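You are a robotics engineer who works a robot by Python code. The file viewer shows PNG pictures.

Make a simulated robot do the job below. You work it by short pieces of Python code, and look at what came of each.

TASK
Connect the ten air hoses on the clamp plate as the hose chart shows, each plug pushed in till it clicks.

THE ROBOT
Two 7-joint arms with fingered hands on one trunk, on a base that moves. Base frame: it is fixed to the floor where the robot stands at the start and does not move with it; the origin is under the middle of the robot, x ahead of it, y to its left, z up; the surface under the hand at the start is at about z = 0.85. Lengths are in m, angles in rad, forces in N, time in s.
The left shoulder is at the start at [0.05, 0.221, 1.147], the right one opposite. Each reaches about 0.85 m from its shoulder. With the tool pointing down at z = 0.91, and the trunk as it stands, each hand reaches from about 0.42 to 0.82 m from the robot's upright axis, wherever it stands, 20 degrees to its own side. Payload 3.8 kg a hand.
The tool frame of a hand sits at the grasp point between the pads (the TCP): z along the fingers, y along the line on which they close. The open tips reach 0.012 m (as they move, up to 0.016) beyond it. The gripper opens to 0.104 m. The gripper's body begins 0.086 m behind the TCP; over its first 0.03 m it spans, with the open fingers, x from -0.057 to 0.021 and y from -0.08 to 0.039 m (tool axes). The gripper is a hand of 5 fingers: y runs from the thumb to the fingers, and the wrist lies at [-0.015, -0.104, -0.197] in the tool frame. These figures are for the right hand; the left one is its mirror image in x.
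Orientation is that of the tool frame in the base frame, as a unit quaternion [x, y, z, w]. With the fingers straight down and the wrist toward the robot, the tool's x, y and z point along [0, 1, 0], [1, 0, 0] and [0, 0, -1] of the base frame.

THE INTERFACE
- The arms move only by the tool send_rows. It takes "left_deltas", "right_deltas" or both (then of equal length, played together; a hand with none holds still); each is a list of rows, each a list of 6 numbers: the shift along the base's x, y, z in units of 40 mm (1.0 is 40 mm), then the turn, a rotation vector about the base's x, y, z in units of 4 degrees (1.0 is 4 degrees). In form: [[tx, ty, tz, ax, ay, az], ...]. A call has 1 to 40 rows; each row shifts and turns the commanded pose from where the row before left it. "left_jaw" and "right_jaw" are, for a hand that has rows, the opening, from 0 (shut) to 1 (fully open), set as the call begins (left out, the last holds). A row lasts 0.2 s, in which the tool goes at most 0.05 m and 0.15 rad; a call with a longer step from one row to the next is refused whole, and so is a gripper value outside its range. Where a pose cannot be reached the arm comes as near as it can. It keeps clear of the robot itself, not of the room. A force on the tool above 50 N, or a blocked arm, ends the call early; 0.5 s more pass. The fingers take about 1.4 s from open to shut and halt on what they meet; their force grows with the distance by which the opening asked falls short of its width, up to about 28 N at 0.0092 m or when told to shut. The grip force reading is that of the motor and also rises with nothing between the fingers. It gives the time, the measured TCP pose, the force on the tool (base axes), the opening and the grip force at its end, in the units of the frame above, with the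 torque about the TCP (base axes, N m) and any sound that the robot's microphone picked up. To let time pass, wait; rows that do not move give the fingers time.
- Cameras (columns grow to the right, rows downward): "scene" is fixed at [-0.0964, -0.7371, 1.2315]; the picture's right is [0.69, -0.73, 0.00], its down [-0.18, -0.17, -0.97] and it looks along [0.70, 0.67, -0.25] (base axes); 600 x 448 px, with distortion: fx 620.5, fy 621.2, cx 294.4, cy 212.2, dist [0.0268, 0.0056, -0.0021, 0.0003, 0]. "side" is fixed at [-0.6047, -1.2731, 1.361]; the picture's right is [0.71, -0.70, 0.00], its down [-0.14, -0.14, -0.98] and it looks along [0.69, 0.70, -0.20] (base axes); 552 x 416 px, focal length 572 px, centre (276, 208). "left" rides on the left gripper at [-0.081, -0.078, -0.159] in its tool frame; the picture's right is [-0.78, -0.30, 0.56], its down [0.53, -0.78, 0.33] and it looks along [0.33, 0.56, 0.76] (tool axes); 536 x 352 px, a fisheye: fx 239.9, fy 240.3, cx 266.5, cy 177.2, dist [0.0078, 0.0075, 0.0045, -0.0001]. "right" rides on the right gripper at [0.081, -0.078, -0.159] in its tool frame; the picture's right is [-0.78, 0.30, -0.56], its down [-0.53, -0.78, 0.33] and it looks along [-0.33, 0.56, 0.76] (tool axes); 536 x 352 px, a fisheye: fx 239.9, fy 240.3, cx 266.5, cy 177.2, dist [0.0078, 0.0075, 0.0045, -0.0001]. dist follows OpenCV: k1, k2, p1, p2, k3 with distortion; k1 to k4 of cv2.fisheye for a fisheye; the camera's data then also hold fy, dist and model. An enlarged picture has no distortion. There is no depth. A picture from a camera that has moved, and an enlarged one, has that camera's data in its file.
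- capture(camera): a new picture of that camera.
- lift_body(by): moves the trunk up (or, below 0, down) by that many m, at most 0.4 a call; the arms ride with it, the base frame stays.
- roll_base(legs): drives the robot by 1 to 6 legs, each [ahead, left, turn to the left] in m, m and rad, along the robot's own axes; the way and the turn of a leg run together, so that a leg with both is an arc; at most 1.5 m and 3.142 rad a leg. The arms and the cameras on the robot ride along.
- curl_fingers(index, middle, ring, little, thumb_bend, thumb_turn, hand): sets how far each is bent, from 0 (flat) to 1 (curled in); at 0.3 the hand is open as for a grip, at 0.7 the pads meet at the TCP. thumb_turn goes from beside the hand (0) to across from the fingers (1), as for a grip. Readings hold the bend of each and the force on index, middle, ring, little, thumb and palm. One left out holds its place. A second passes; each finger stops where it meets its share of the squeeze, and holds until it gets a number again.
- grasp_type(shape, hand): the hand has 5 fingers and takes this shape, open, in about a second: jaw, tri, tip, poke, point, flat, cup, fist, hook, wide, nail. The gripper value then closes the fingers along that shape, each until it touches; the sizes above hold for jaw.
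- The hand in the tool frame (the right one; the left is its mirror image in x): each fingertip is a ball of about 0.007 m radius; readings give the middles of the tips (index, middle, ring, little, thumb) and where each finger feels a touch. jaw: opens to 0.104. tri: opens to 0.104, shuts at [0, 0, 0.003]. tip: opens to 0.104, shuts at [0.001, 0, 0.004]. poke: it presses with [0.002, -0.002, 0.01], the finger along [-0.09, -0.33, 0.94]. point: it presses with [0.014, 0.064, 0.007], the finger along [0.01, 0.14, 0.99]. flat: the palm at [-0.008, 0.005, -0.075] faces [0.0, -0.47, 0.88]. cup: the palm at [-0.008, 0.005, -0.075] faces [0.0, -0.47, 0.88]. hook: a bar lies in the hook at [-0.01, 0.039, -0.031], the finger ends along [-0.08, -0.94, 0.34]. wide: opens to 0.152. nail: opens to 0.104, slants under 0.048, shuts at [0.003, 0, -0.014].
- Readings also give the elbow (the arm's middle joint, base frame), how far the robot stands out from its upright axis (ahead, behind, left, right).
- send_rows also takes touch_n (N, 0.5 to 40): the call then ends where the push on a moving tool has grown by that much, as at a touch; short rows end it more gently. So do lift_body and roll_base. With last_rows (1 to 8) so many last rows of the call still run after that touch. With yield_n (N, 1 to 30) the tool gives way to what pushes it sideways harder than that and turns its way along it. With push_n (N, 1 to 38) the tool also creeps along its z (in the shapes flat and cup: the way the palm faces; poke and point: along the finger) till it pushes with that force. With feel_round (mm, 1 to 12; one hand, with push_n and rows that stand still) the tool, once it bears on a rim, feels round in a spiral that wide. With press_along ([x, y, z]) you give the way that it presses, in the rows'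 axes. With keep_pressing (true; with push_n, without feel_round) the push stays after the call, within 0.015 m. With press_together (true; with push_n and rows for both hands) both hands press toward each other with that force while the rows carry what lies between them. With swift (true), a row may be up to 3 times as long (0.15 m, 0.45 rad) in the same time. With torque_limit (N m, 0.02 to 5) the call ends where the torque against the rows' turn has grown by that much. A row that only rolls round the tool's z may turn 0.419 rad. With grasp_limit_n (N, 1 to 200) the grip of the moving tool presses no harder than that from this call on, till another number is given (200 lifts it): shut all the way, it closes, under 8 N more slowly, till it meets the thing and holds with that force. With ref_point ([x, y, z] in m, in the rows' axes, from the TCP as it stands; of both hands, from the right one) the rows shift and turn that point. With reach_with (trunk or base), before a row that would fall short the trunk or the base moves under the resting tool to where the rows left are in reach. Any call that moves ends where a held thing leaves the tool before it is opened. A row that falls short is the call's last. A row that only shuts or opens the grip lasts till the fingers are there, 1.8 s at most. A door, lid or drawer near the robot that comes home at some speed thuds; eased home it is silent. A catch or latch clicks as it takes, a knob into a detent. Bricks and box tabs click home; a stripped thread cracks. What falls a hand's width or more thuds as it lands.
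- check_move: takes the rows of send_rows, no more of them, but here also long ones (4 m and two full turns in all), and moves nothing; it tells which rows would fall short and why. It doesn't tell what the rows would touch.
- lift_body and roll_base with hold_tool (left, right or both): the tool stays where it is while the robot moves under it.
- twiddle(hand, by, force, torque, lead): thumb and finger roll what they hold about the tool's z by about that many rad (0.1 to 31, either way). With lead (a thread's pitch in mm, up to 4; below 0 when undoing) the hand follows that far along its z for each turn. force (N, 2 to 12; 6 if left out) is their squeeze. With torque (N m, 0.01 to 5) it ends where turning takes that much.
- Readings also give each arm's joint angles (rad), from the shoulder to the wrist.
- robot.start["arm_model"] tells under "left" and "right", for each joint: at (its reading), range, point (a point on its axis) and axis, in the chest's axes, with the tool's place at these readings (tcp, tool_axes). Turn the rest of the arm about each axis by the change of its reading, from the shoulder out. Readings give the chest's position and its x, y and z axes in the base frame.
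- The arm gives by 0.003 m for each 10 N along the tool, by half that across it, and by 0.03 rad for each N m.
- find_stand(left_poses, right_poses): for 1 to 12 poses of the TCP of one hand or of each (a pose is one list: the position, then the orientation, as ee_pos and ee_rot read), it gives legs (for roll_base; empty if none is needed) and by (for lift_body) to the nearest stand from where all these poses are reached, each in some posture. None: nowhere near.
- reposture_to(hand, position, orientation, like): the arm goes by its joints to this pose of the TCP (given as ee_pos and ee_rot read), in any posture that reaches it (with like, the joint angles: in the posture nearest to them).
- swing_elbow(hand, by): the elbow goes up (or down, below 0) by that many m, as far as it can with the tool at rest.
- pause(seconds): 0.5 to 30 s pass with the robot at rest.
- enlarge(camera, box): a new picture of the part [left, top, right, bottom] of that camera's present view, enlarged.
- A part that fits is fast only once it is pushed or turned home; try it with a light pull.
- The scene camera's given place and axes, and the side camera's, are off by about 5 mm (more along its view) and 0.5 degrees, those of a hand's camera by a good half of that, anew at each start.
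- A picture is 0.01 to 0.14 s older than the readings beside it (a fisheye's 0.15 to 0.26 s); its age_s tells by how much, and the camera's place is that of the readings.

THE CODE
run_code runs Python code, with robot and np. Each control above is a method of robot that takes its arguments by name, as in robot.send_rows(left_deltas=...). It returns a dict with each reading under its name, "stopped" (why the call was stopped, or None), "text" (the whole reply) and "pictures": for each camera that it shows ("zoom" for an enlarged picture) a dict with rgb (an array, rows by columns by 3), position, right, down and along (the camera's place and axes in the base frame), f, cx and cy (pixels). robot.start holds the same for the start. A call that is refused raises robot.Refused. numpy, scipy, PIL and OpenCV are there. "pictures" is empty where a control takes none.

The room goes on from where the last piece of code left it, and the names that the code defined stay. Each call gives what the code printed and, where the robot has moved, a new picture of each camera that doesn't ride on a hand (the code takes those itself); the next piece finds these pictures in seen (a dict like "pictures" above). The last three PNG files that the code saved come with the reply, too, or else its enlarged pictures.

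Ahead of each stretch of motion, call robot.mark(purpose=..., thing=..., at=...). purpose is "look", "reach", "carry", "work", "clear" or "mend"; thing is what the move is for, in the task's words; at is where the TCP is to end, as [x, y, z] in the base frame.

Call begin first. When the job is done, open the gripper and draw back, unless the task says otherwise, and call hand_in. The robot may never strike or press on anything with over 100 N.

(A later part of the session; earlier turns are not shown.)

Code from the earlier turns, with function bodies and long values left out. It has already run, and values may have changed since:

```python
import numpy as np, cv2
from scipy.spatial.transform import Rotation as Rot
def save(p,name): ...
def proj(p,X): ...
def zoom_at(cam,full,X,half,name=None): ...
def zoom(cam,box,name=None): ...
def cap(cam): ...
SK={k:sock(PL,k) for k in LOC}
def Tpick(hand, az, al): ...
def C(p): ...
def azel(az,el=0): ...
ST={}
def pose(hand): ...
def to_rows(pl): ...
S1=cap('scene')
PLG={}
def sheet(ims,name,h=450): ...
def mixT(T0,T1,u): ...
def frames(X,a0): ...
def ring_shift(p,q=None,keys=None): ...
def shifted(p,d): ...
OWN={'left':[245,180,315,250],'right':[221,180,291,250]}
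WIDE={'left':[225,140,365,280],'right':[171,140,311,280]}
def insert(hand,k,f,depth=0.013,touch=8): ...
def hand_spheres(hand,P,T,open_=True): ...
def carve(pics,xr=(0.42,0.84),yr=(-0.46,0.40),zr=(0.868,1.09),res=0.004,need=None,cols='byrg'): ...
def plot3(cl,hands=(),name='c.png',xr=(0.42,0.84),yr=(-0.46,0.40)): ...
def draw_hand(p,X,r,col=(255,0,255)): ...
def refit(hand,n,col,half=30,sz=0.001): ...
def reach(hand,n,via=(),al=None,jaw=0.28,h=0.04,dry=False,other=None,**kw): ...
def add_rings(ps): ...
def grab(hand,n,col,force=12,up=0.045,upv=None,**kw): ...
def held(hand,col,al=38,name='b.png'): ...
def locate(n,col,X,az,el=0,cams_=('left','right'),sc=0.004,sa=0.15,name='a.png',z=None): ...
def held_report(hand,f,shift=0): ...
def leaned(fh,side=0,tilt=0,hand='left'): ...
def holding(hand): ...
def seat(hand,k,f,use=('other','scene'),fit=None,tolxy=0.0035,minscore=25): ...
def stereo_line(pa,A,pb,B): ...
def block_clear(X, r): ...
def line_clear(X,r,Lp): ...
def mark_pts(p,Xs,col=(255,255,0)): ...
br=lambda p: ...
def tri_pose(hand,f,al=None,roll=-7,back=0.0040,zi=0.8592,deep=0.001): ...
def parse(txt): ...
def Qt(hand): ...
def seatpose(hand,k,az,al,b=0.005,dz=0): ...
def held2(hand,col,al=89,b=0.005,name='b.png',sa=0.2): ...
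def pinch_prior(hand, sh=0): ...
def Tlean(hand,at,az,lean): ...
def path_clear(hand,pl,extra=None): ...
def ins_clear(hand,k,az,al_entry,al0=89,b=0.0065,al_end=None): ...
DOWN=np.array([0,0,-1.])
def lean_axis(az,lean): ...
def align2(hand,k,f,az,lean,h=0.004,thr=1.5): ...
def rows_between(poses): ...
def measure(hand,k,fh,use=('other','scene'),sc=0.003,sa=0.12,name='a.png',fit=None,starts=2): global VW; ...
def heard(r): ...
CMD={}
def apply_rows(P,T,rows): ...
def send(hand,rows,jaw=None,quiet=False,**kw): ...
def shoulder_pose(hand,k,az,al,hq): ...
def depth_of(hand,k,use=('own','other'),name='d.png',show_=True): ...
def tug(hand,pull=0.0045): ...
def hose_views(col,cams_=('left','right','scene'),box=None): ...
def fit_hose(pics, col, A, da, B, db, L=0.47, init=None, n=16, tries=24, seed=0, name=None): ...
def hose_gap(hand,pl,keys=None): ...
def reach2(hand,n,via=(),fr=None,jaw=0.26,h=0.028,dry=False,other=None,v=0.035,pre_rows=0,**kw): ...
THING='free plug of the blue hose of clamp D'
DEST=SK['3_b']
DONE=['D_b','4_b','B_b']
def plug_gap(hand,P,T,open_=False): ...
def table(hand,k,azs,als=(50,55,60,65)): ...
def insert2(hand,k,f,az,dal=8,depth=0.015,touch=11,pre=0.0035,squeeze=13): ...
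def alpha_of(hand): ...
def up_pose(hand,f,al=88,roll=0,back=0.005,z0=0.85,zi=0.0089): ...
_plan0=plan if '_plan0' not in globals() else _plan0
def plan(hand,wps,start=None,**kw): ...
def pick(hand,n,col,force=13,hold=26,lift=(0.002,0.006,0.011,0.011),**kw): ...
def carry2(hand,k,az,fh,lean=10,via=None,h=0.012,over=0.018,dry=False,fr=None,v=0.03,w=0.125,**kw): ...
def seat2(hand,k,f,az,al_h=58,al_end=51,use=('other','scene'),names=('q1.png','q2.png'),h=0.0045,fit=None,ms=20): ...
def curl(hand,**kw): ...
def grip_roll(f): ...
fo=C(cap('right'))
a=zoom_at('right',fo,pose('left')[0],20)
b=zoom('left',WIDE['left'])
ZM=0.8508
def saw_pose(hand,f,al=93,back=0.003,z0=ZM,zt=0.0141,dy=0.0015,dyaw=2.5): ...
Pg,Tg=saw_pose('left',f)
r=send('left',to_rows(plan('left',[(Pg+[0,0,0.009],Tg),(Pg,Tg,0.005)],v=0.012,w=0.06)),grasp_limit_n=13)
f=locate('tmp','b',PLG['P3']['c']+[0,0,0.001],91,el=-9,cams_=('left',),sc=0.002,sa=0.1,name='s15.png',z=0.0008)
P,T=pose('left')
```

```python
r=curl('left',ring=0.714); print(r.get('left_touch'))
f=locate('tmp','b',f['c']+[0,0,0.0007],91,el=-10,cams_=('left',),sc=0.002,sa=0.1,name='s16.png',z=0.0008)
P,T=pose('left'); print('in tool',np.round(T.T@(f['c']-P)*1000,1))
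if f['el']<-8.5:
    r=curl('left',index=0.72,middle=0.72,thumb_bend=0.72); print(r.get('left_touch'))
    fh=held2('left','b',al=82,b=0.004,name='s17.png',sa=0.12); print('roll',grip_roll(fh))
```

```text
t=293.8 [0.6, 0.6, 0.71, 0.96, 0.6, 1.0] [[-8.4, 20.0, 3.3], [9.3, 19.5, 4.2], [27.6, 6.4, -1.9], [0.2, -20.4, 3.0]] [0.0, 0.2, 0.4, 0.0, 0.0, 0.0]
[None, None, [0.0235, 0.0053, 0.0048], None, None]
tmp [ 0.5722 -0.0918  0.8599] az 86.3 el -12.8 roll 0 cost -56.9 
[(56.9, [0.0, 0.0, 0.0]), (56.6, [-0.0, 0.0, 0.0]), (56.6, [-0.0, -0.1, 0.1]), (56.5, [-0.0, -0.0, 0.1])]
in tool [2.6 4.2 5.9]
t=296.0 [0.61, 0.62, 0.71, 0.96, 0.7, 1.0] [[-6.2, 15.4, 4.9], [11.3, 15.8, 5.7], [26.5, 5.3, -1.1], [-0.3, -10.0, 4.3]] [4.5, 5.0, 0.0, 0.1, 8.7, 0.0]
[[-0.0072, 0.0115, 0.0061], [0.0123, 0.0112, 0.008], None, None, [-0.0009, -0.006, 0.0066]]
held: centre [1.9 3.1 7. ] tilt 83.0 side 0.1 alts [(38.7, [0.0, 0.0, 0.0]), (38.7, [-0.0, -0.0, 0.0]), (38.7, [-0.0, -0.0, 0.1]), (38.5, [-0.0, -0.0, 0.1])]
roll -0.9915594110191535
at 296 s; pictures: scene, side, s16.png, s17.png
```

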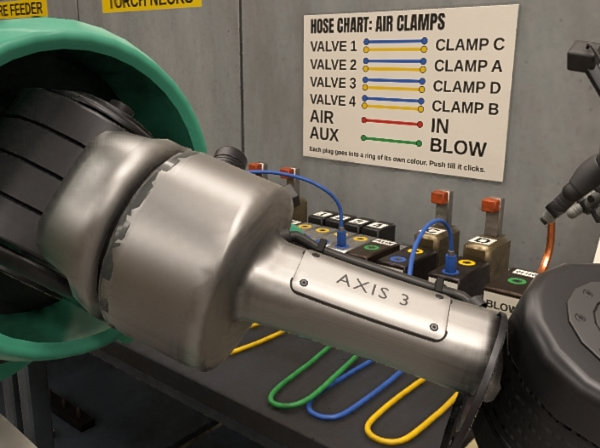

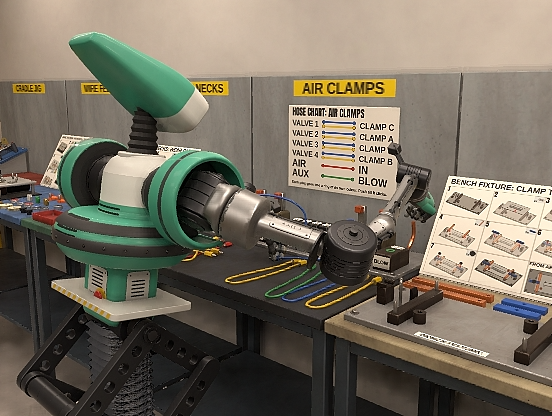

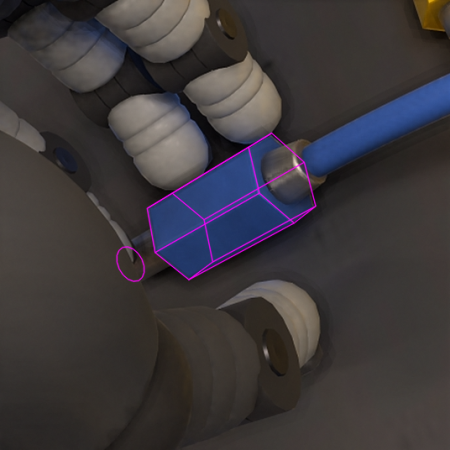

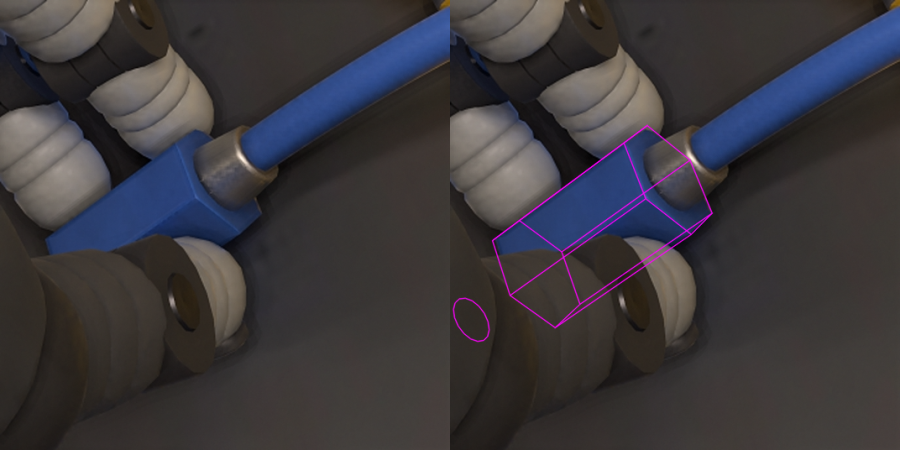

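```python
r=curl('left',index=0.585,middle=0.59,thumb_bend=0.655,ring=0.724)
P,T=pose('left'); rv=np.degrees(Rot.from_matrix(Tpick('left',93.6,91.5)@Tpick('left',93.6,93).T).as_rotvec())/4
d=-0.0012*azel(91)+[0,0,-0.002]
r=send('left',[[*(d/0.04),*rv]]); print(r.get('left_touch'),r['left_finger forces'])
f=locate('tmp','b',pose('left')[0]+pose('left')[1]@np.array([0.003,0.003,0.004]),91,el=-10,cams_=('left',),sc=0.002,sa=0.1,name='s18.png',z=0.0008)
r=curl('left',index=0.72,middle=0.72,thumb_bend=0.72); print(r.get('left_touch'))
fh=held2('left','b',al=82,b=0.004,name='s19.png',sa=0.12); print('roll',grip_roll(fh))
```

```text
t=297.4 [0.57, 0.59, 0.72, 0.96, 0.64, 1.0] [[-6.7, 22.9, 3.7], [11.2, 20.6, 3.9], [27.3, 3.1, -2.9], [2.5, -14.6, 2.8]] [0.1, 0.0, 0.1, 0.1, 0.1, 0.0]
t=298.0 ee_pos=[0.5682, -0.0958, 0.8644] wrist_force=[-0.1, 0.6, -1.0] finger forces=[0.0, 0.0, 0.4, 0.0, 0.1, 0.1] tips [[-6.0, 21.8, 3.4], [11.2, 20.6, 3.9], [1.7, -14.3, 1.6]] 
None [0.0, 0.0, 0.4, 0.0, 0.1, 0.1]
tmp [ 0.5715 -0.0928  0.8591] az 90.7 el -8.2 roll -0 cost -49.9 
[(49.9, [0.0, 0.0, 0.0]), (49.8, [-0.0, -0.0, 0.0]), (49.2, [-0.0, -0.0, 0.0]), (3.5, [-0.3, -0.6, 0.7])]
t=299.0 [0.61, 0.61, 0.72, 0.96, 0.71, 1.0] [[-7.0, 18.6, 5.1], [12.0, 17.9, 4.7], [28.0, 3.1, -3.8], [0.6, -9.5, 4.0]] [4.6, 4.1, 0.1, 0.0, 8.9, 0.0]
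[[-0.0068, 0.0134, 0.0028], [0.0122, 0.0135, 0.0051], None, None, [0.0006, -0.0039, 0.0061]]
held: centre [3.  5.9 5.9] tilt 85.4 side -3.3 alts [(35.8, [0.0, 0.0, 0.0]), (35.7, [0.0, -0.0, -0.0]), (35.7, [0.1, 0.1, -0.2]), (35.4, [-0.1, -0.1, 0.1])]
roll -5.876457699317939
at 299 s; pictures: scene, side, s18.png, s19.png
```

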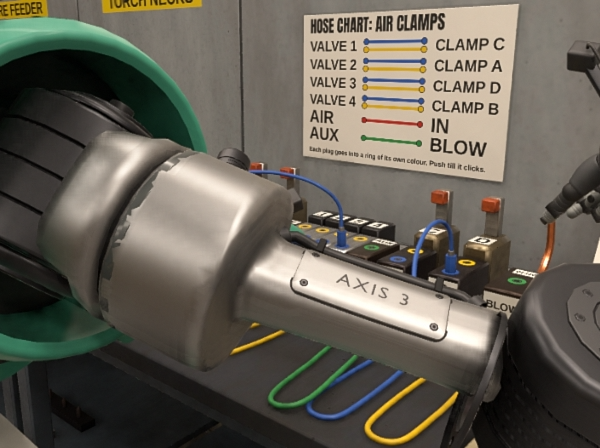

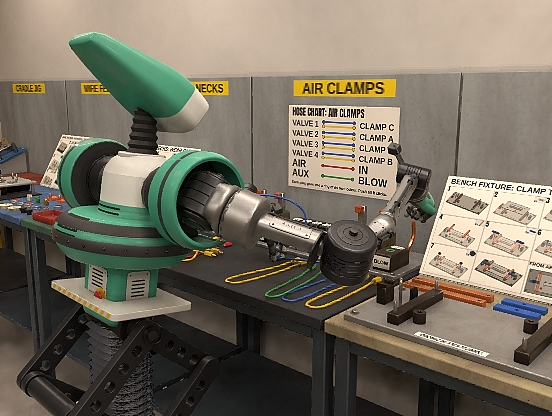

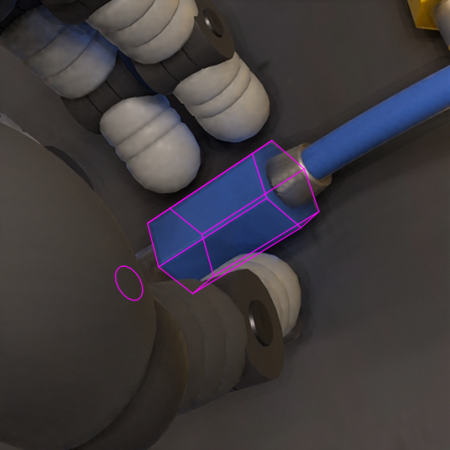

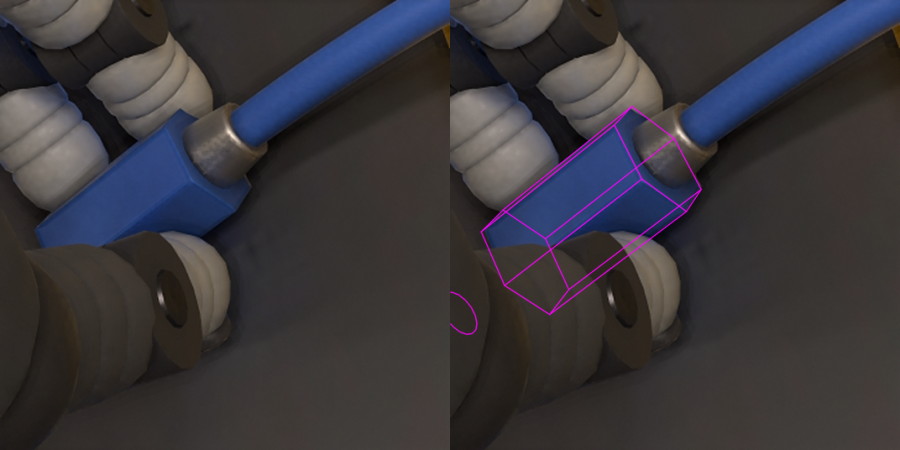

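```python
robot.mark(purpose='carry',thing=THING,at=list(map(float,DEST+[0,0,0.035])))
r=send('left',[[0,0,d_/0.04,0,0,0] for d_ in(0.002,0.005,0.009,0.011)],jaw=0.0,grasp_limit_n=20); print(r.get('left_touch'),r['left_grip_force'])
fh=held2('left','b',al=84,b=0.004,name='t1.png',sa=0.12); print('roll',grip_roll(fh))
def offsets(hand):
    tc=ST.get(hand+'_touch'); tp=ST[hand+'_fingertips']
    return [None if tc[i] is None else round(1000*(tc[i][2]-tp[i][2]),1) for i in(0,1,4)]
print(offsets('left'))
o=offsets('left')
if None not in o and abs(o[2])<3.3 and abs(o[0]+o[1])<5.5 and fh['score']>25:
    AZ=-70; K='3_b'
    pl=carry2('left',K,AZ,fh,lean=fh['tilt']-60,h=0.008,over=0.014,dry=True)
    r=carry2('left',K,AZ,fh,lean=fh['tilt']-60,h=0.008,over=0.014); print(offsets('left'),r['left_ft_torque'])
    f=measure('left',K,fh,use=('other','scene'),fit=('own','scene'),name='t2.png',sa=0.12); print(grip_roll(f))
```

```text
t=300.3 ee_pos=[0.5683, -0.0953, 0.8893] wrist_force=[0.2, 0.0, 0.7] finger forces=[10.3, 9.7, 0.1, 0.1, 19.5, 0.0] tips [[-8.9, 14.5, 4.1], [7.5, 17.0, 4.0], [0.0, -8.5, 3.9]] 
[[-0.0087, 0.0112, 0.003], [0.0073, 0.0117, 0.0041], None, None, [0.0001, -0.0038, 0.0057]] 20.0
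held: centre [2.4 3.5 4.2] tilt 81.5 side 2.8 alts [(35.1, [0.0, 0.0, 0.0]), (34.8, [-0.1, 0.1, 0.1]), (34.6, [0.0, 0.0, -0.1]), (13.1, [0.1, -0.1, -0.7])]
roll -10.891732927394742
[-1.1, 0.1, 1.8]
12 turn [-58. -10.  17.] q [ 1.02  0.79 -0.93  1.6   0.89 -0.56  1.51] elbow [0.25 0.23 1.02] err 0.0001
blocks [33, 44, 58, 65, 63, 57, 47, 36, 28, 21, 14, 10]
plugs [68, 61, 54, 50, 46, 38, 28, 20, 17, 20, 19, 18]
tip path [[0.574, -0.066, 0.883], [0.589, -0.064, 0.903], [0.609, -0.064, 0.925], [0.639, -0.062, 0.932], [0.673, -0.06, 0.933], [0.69, -0.059, 0.924]]
t=303.1 ee_pos=[0.6901, -0.0689, 0.9499] wrist_force=[-1.2, -1.3, 0.4] finger forces=[10.5, 10.4, 0.0, 0.1, 20.9, 0.0] tips [[-8.4, 14.9, 4.1], [9.3, 17.5, 3.8], [1.2, -8.8, 4.5]] 
[-0.9, -1.0, -1.5] [0.04, -0.01, 0.05]
held: centre [2.5 3.2 2.6] tilt 79.6 side 4.4 alts [(52.2, [0.0, 0.0, 0.0]), (52.1, [0.1, -0.0, -0.0])]
own shift [0.  0.7] 507 other [ 0.5 -2.6] 556 | tip - socket (mm) [ 0.2 -1.3  9.2] lean (deg) [-5.5 18.8]
-15.792231261075045
at 303 s; pictures: scene, side, t1.png, t2.png
```

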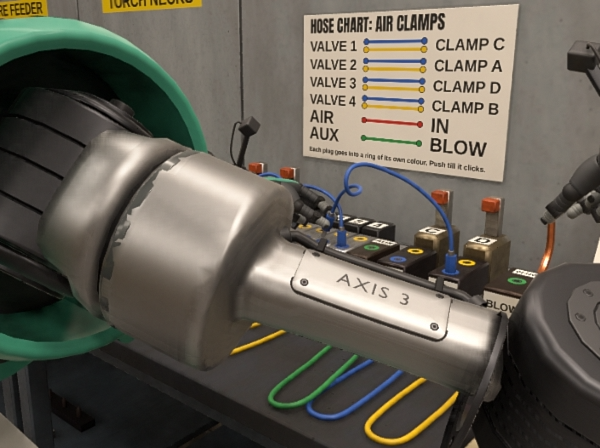

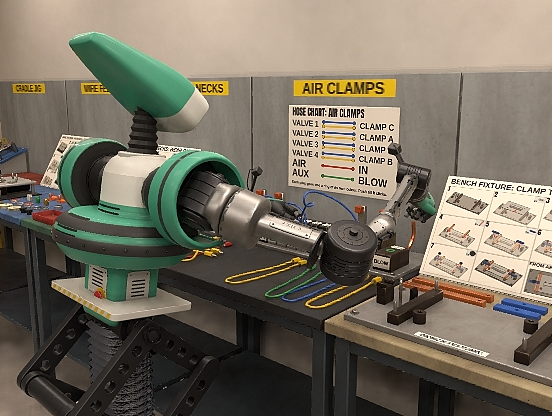

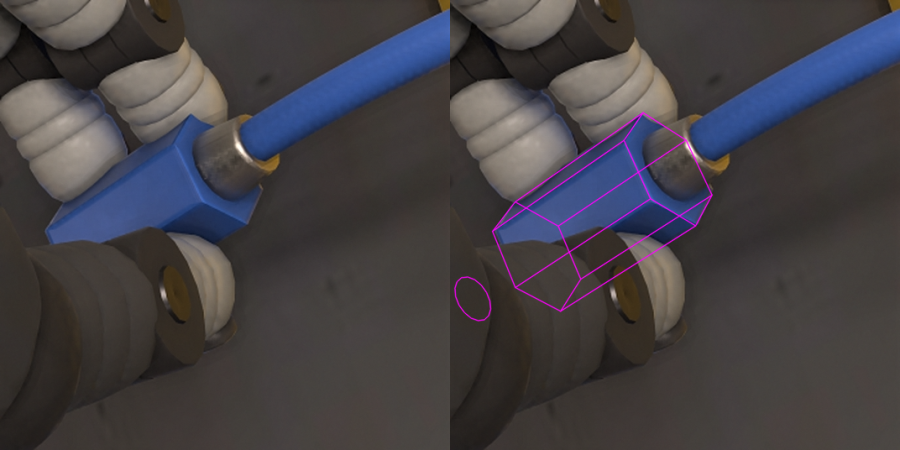

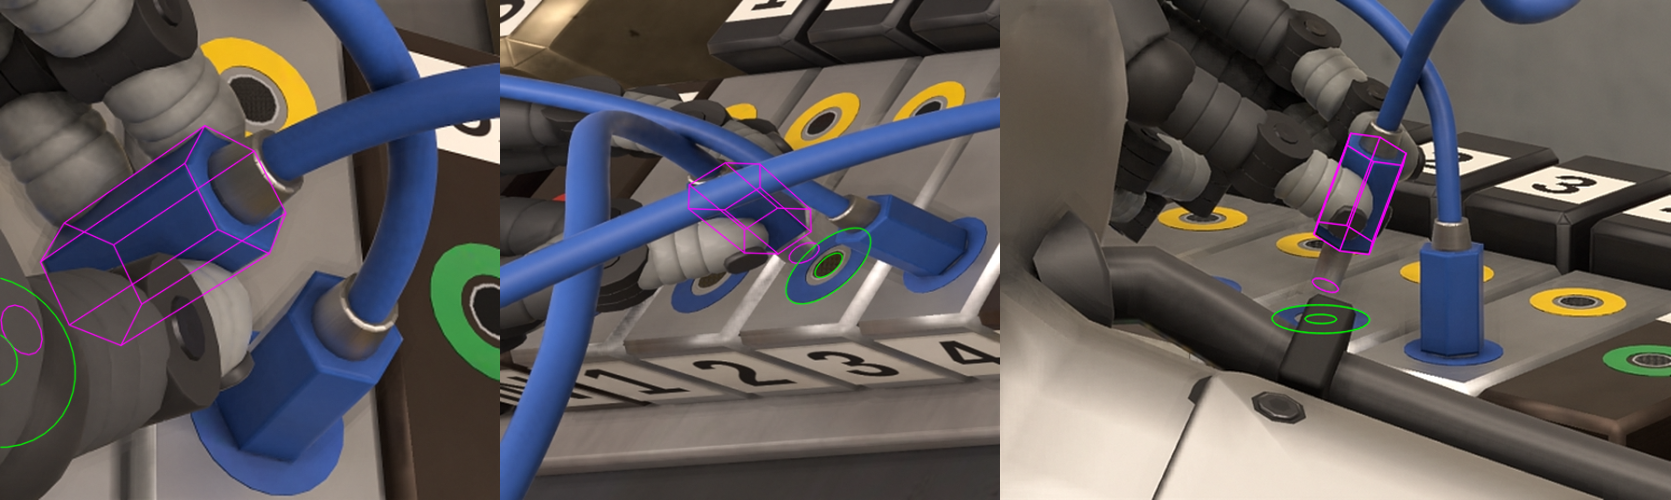

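```python
def crop(p,q,X,half,size=420):
    u=proj(q,X); M=np.array([[size/(2*half),0,-(u[0]-half)*size/(2*half)],[0,size/(2*half),-(u[1]-half)*size/(2*half)]])
    return cv2.warpAffine(p if isinstance(p,np.ndarray) else p['rgb'],M,(size,size),flags=cv2.INTER_CUBIC),M
def nip_view(p,q,f,k,mm=0.022):
    X=(SK[k]+f['tip'])/2; half=q['f']*mm/np.linalg.norm(X-q['position']); im,M=crop(p,q,X,half); an=np.arange(40)*np.pi/20
    A=lambda U:np.round((U@M[:,:2].T+M[:,2])*16).astype(np.int32)
    for rr in(0.0125,0.004): cv2.polylines(im,[A(proj(q,SK[k]+rr*np.c_[np.cos(an),np.sin(an),0*an]))],True,(0,255,0),1,cv2.LINE_AA,4)
    c=f['tip']-0.0035*f['ax']; v=c-q['position']; v/=np.linalg.norm(v); e1=np.cross(v,f['ax']); e1/=np.linalg.norm(e1); e2=np.cross(v,e1)
    cv2.polylines(im,[A(proj(q,c+0.0035*(np.outer(np.cos(an),e1)+np.outer(np.sin(an),e2))))],True,(255,0,255),1,cv2.LINE_AA,4)
    for s in(-1,1): cv2.polylines(im,[A(proj(q,np.array([c+s*0.0035*e1,c+s*0.0035*e1-0.0105*f['ax']])))],False,(255,0,255),1,cv2.LINE_AA,4)
    return im
ims=[]
for cn in('other','scene'):
    p=VW[cn][0]; d,n=ring_shift(p,keys=[q for q in SK if q[-1]!='b']); print(cn,np.round(d*1000,1),n); q=shifted(p,d); VW[cn]=(p,q); ims.append(nip_view(p,q,f,K))
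sheet(ims,'t3.png',560)
```

```text
other [ 0.4 -2.8  0. ] 273
scene [-0.  0.  0.] 409
at 303 s; pictures: t3.png
```

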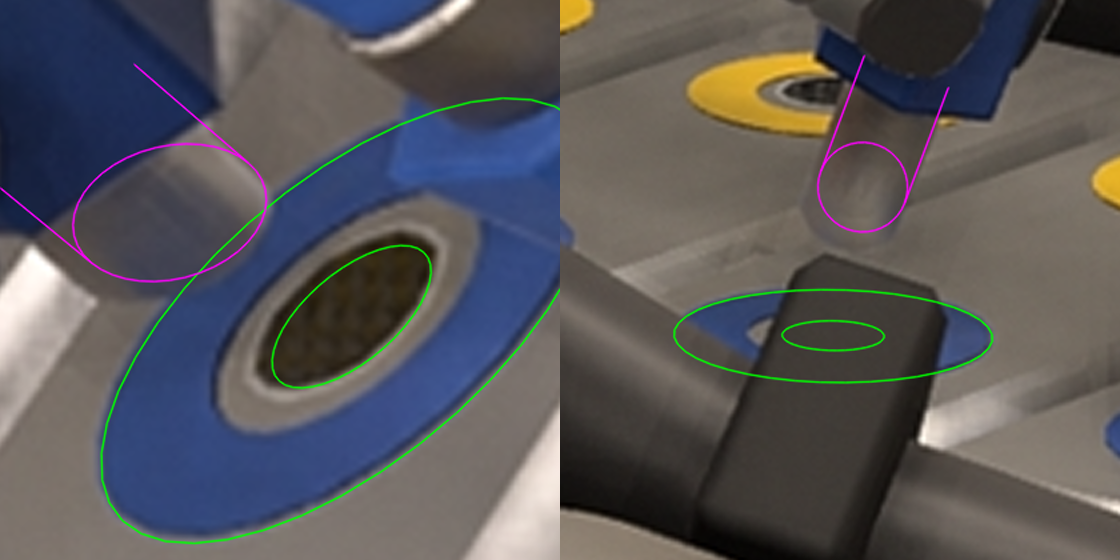

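```python
def enter(hand,k,f,az,corr=(0,0,-0.001),depth=0.005,bias=0.0006):
    a=f['ax']; tip=f['tip']+np.array(corr); m=SK[k]+bias*azel(az); t0=(tip[2]-m[2])/(-a[2]); lat=m-(tip+t0*a); s=depth/(-a[2])
    first=max(0,t0-0.0035); st=[lat+first*a]; rest=t0-first+s; n=int(np.ceil(rest/0.003)); st+=[a*rest/n]*n
    if np.linalg.norm(st[0])>0.007: st=[st[0]/2,st[0]/2]+st[1:]
    robot.mark(purpose='work',thing=THING,at=list(map(float,pose(hand)[0]+np.sum(st,0))))
    return send(hand,[[*map(float,d/0.04),0,0,0] for d in st])
def look(hand,k,f,name,use=('other','scene'),fit=('own','scene'),**kw):
    f=measure(hand,k,f,use=use,fit=fit,name=None,**kw)
    sheet([f['ims'][0]]+[nip_view(*VW[cn],f,k) for cn in use],name,460); return f
r=enter('left',K,f,AZ,corr=(-0.0006,0.0006,-0.0012)); print(offsets('left'),r['left_ft_torque'])
f=look('left',K,f,'t4.png',sc=0.002,sa=0.08)
```

```text
t=304.5 ee_pos=[0.6891, -0.0676, 0.9392] wrist_force=[-1.7, -2.2, 2.5] finger forces=[10.7, 9.6, 0.0, 0.0, 21.8, 0.0] tips [[-8.4, 14.9, 4.1], [9.3, 17.5, 3.8], [1.5, -8.3, 3.3]] 
[-0.2, -0.9, 0.1] [-0.01, -0.01, -0.01]
held: centre [1.6 5.4 3.7] tilt 79.4 side 4.9 alts [(53.5, [0.0, 0.0, 0.0]), (53.2, [0.0, 0.1, 0.1])]
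own shift [1.6 0.3] 527 other [0.9 1. ] 689 | tip - socket (mm) [ 0.4 -0.1 -1.4] lean (deg) [-4.8 18.9]
at 305 s; pictures: scene, side, t4.png
```

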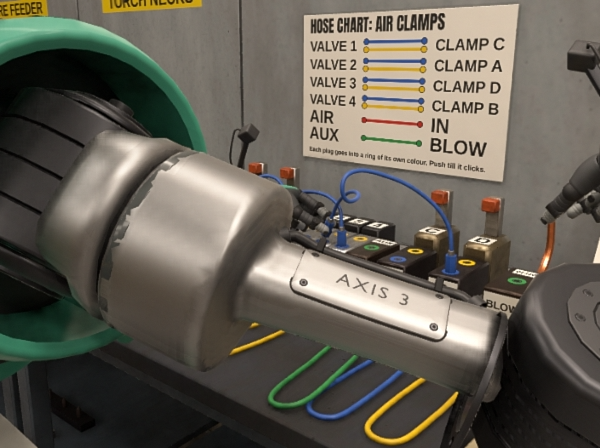

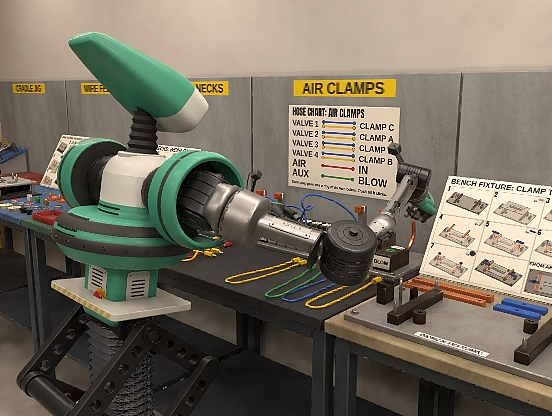

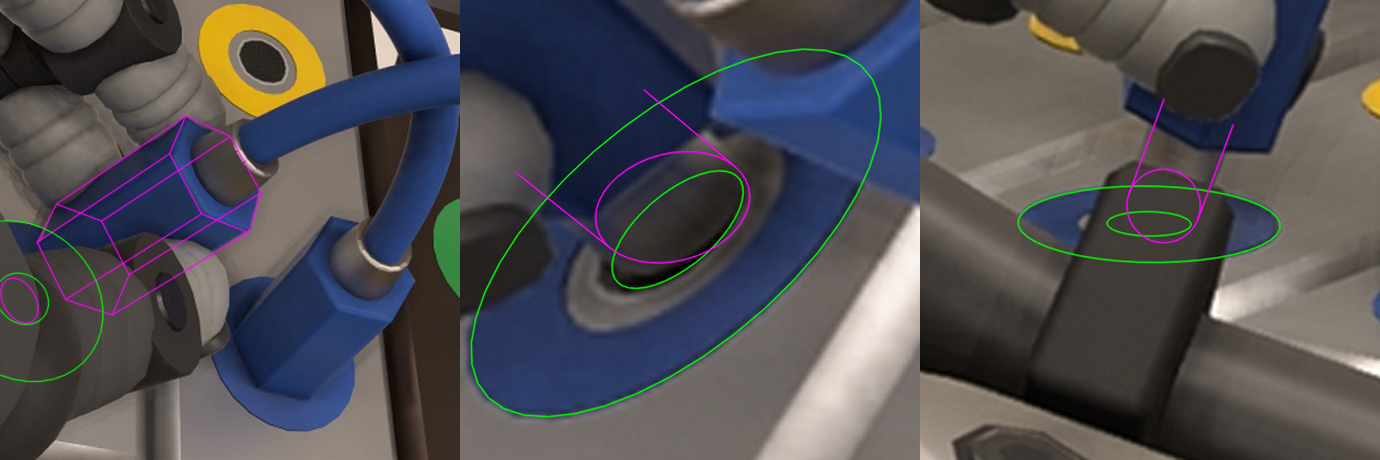

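```python
ah=f['ax']*[1,1,0]; ah/=np.linalg.norm(ah)
st=[0.0022*ah+0.0022*DOWN,0.0025*ah+0.0015*DOWN,0.0027*ah+0.0013*DOWN]
r=send('left',[[*map(float,d/0.04),0,0,0] for d in st]); print(offsets('left'),r['left_ft_torque'],r['left_finger forces'])
g=dict(f); g['at']=pose('left')[1].T@(DOWN+0.2*ah)/np.linalg.norm(DOWN+0.2*ah)
f=look('left',K,g,'t5.png',sc=0.002,sa=0.12)
```

```text
t=305.4 ee_pos=[0.6899, -0.0628, 0.9372] wrist_force=[0.5, -5.9, 6.9] finger forces=[11.9, 9.1, 0.0, 0.1, 20.9, 0.0] tips [[-8.4, 14.9, 4.1], [9.3, 17.5, 3.8], [-0.2, -7.6, 3.7]] 
[-0.2, -0.1, 0.0] [-0.02, -0.12, -0.01] [11.9, 9.1, 0.0, 0.1, 20.9, 0.0]
held: centre [-0.2  2.8  3.2] tilt 75.1 side 3.7 alts [(60.2, [0.0, 0.0, 0.0]), (58.8, [0.1, -0.1, -0.0])]
own shift [1.4 1.6] 499 other [-0.2 -1.6] 380 | tip - socket (mm) [-0.2 -0.2 -2.2] lean (deg) [-3.8 14.2]
at 305 s; pictures: scene, side, t5.png
```

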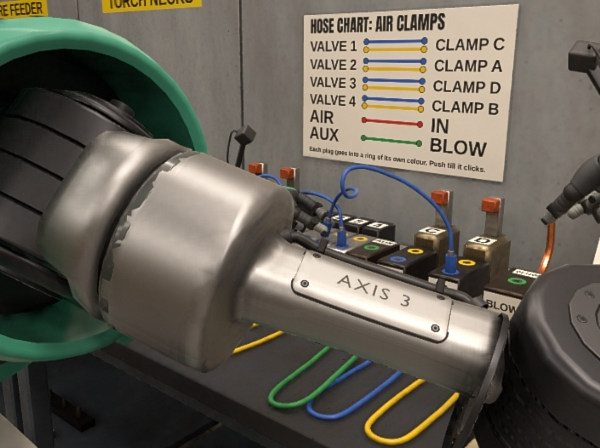

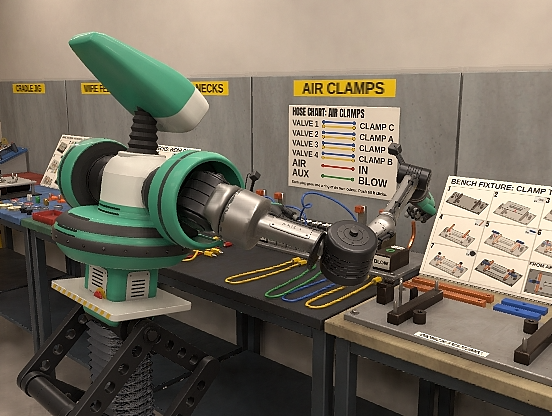

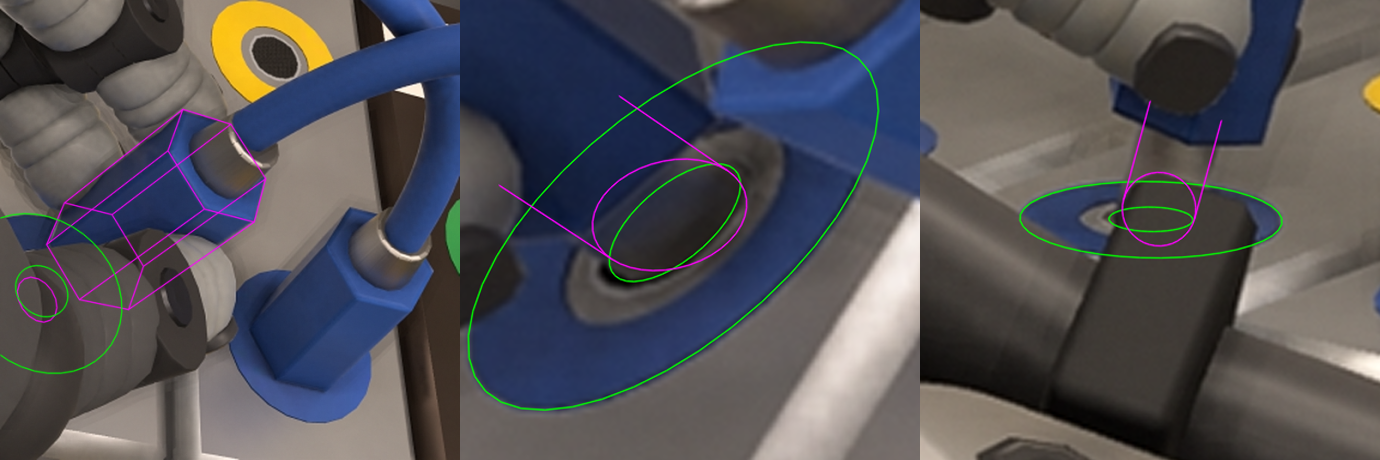

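```python
def rot_row(hand,d,ang,az):
    # shift d and a pitch of the hand about the pinch point
    T=pose(hand)[1]; rv=np.cross(azel(az),DOWN)*np.radians(ang); dq=T@Qt(hand)-Rot.from_rotvec(rv).as_matrix()@T@Qt(hand)
    return [*map(float,(d+dq)/0.04),*map(float,np.degrees(rv)/4)]
rows=[rot_row('left',0.0032*ah+0.0008*DOWN,1,AZ),rot_row('left',0.003*ah+0.001*DOWN,3,AZ),rot_row('left',-0.001*ah+0.0015*DOWN,4,AZ),rot_row('left',-0.0018*ah+0.0015*DOWN,3,AZ)]
r=send('left',rows); print(offsets('left'),r['left_ft_torque'],r['left_finger forces'])
g=dict(f); g['at']=pose('left')[1].T@DOWN
f=look('left',K,g,'t6.png',sc=0.003,sa=0.12)
```

```text
t=306.7 ee_pos=[0.6871, -0.0577, 0.9329] wrist_force=[-2.7, -0.9, 6.8] finger forces=[11.5, 7.9, 0.2, 0.0, 21.3, 0.0] tips [[-8.4, 14.9, 4.1], [9.2, 15.4, 4.3], [-0.8, -7.0, 2.8]] 
[1.0, 5.7, 0.6] [-0.05, -0.12, 0.05] [11.5, 7.9, 0.2, 0.0, 21.3, 0.0]
held: centre [-1.4  4.4  4.3] tilt 53.5 side 0.0 alts [(63.2, [0.0, 0.0, 0.0]), (58.6, [0.2, 0.1, 0.0])]
own shift [0.7 0.4] 622 other [0.6 1.5] 656 | tip - socket (mm) [-0.1  0.3 -7.6] lean (deg) [-3.3  3.2]
at 307 s; pictures: scene, side, t6.png
```

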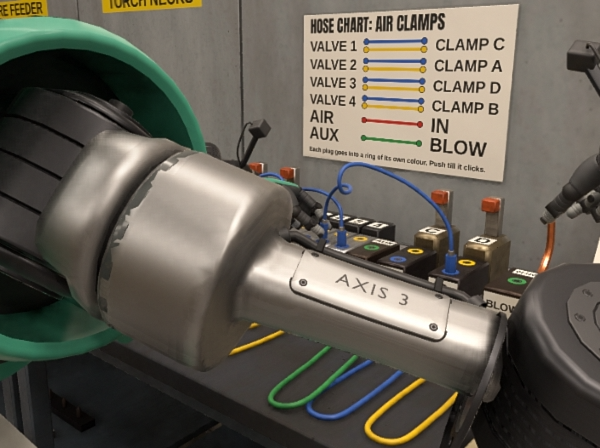

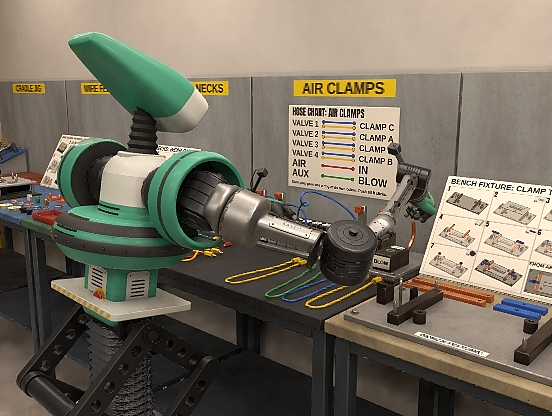

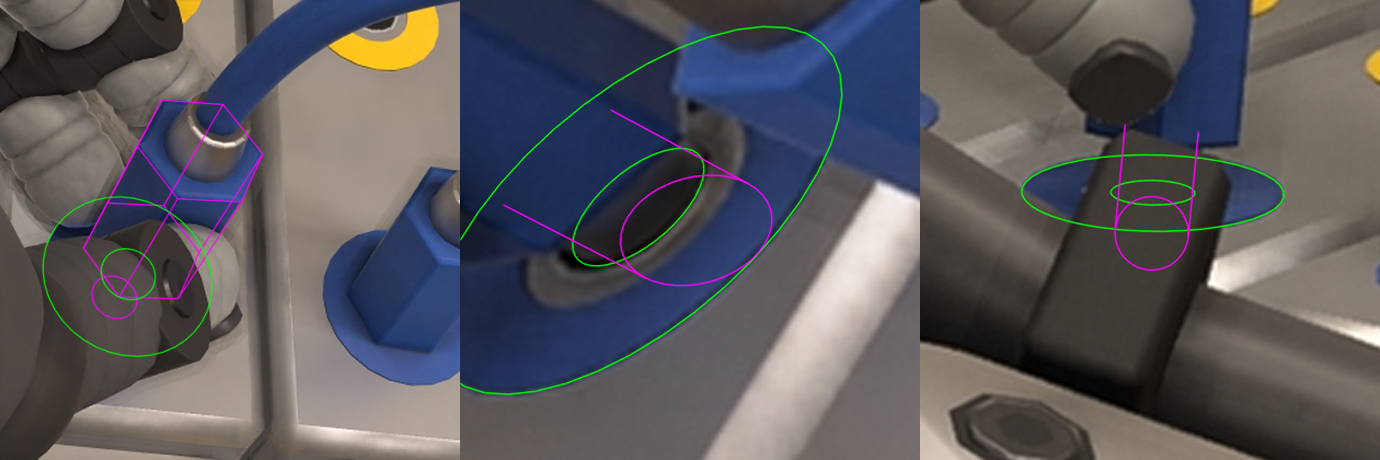

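```python
def press_home(hand,k,az,al=None,depth=0.0083,hq=None,off=(0,0,0),push=0.0225):
    al=alpha_of(hand) if al is None else al; sh=0.040-depth; hq=sh if hq is None else hq
    P2,T2=shoulder_pose(hand,k,az,al,hq); P2=P2+np.array(off); P,T=pose(hand); Pc,Tc=CMD[hand]
    robot.mark(purpose='work',thing=THING,at=list(map(float,P2-[0,0,0.0055])))
    rows=rows_between([(Pc,Tc),(P,T),(P,T)])+to_rows(_plan0(hand,[(P2,T2)],v=0.008,w=0.08,start=(P,T)))
    r=send(hand,rows,jaw=0.2)
    r=send(hand,[[0]*6]*2,jaw=0.0,grasp_limit_n=18)
    if not holding(hand) and ST[hand+'_finger forces'][4]<1.5: print('NOTHING THERE'); return r,False
    r=send(hand,[[0,0,-push/5/0.04,0,0,0]]*5); print(heard(r),r.get(hand+'_touch'))
    return r,bool(heard(r))
print(CMD['left'][0],pose('left')[0])
r,ok=press_home('left',K,AZ,al=48,off=-f['d']*0)
a=zoom_at('scene',C(S1),SK[K]+[0,0,0.02],30); b=zoom('left',OWN['left']); sheet([b,a],'t7.png',500)
```

```text
[ 0.68753154 -0.05551487  0.92691233] [ 0.6871 -0.0577  0.9329]
t=308.2 ee_pos=[0.6895, -0.0572, 0.9471] wrist_force=[-0.4, -1.7, 0.1] finger forces=[0.0, 0.1, 0.1, 0.0, 0.0, 0.0] tips [[-8.9, 18.7, 4.4], [7.8, 18.4, 3.1], [0.1, -17.2, 3.2]] 
t=309.6 ee_pos=[0.6892, -0.0568, 0.9468] wrist_force=[0.0, -0.7, -0.3] finger forces=[4.9, 7.4, 0.0, 0.1, 11.6, 0.0] tips [[-8.2, 7.9, 3.7], [9.5, 11.1, 4.3], [0.0, -12.0, 3.2]] 
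t=310.9 ee_pos=[0.6889, -0.0563, 0.9377] wrist_force=[-4.0, 1.6, 16.2] finger forces=[8.8, 10.7, 0.0, 0.1, 19.5, 0.0] tips [[-9.3, 9.5, 3.6], [8.2, 11.1, 4.4], [-2.5, -11.5, 3.0]] ['heard: snap']
['heard: snap'] [[-0.0078, 0.0052, 0.0042], [0.0059, 0.0076, 0.008], None, None, [-0.0016, -0.0066, 0.003]]
at 311 s; pictures: scene, side, t7.png
```

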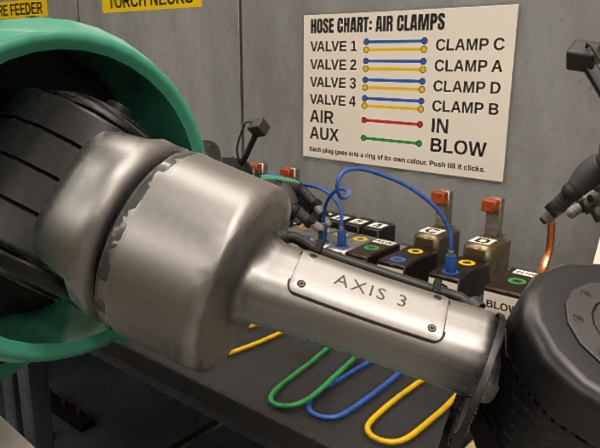

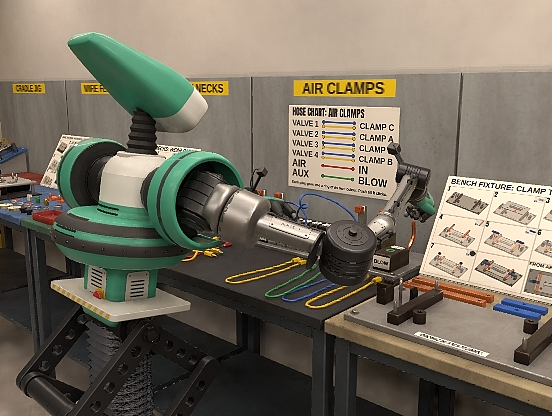

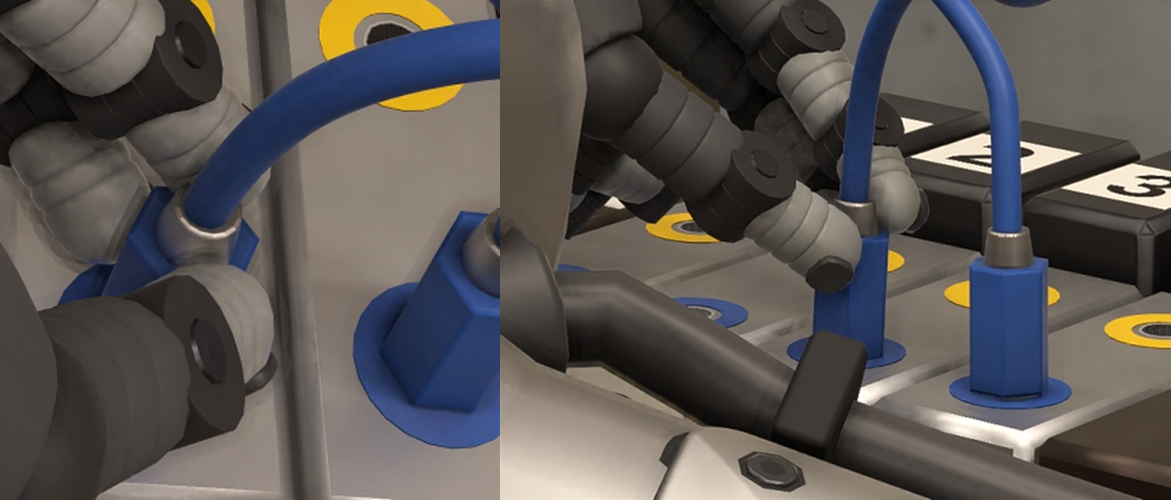

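```python
DONE.append('3_b')
def tug(hand,pull=0.0075):
    P,T=pose(hand); dz=(P[2]-CMD[hand][0][2])+pull
    robot.mark(purpose='work',thing=THING,at=list(map(float,P+[0,0,0.002])))
    return send(hand,[[0,0,dz/3/0.04,0,0,0]]*3)
r=tug('left'); print(offsets('left'))
P,T=pose('left')
wps=[(P-0.022*azel(AZ)+[0,0,0.008],T,0.015),(np.array([0.63,-0.01,0.965]),T),(np.array([0.56,0.03,0.96]),mixT(T,Tpick('left',40,88),0.25))]
pl=plan('left',wps,v=0.03); print(path_clear('left',pl),[int(1000*plug_gap('left',p_,t_,True)) for p_,t_ in pl[0]])
robot.mark(purpose='clear',thing=THING,at=[0.56,0.03,0.96])
r=send('left',[[0]*6]*2+to_rows(pl),jaw=0.22,grasp_limit_n=200)
pL=cap('left'); pR=cap('right'); sheet([pL,pR],'t8.png',520); save(zoom('scene',[230,120,490,315]),'t9.png')
```

```text
t=311.9 ee_pos=[0.6889, -0.0564, 0.942] wrist_force=[-2.2, 1.2, 0.1] finger forces=[6.7, 10.3, 0.0, 0.0, 16.1, 0.0] tips [[-8.9, 8.8, 4.0], [8.2, 11.1, 4.4], [0.2, -11.1, 3.0]] 
[-0.6, 3.7, 1.2]
[19, 21, 26, 39, 55, 69, 83, 95, 99] [6, 10, 16, 32, 55, 76, 86, 95, 99]
t=315.1 ee_pos=[0.5612, 0.0296, 0.9605] wrist_force=[0.4, -0.6, -0.1] finger forces=[0.0, 0.0, 0.1, 0.0, 0.1, 0.1] tips [[-9.0, 18.0, 4.1], [8.9, 18.3, 4.1], [-0.3, -20.5, 2.6]]
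at 315 s; pictures: scene, side, t8.png, t9.png
```

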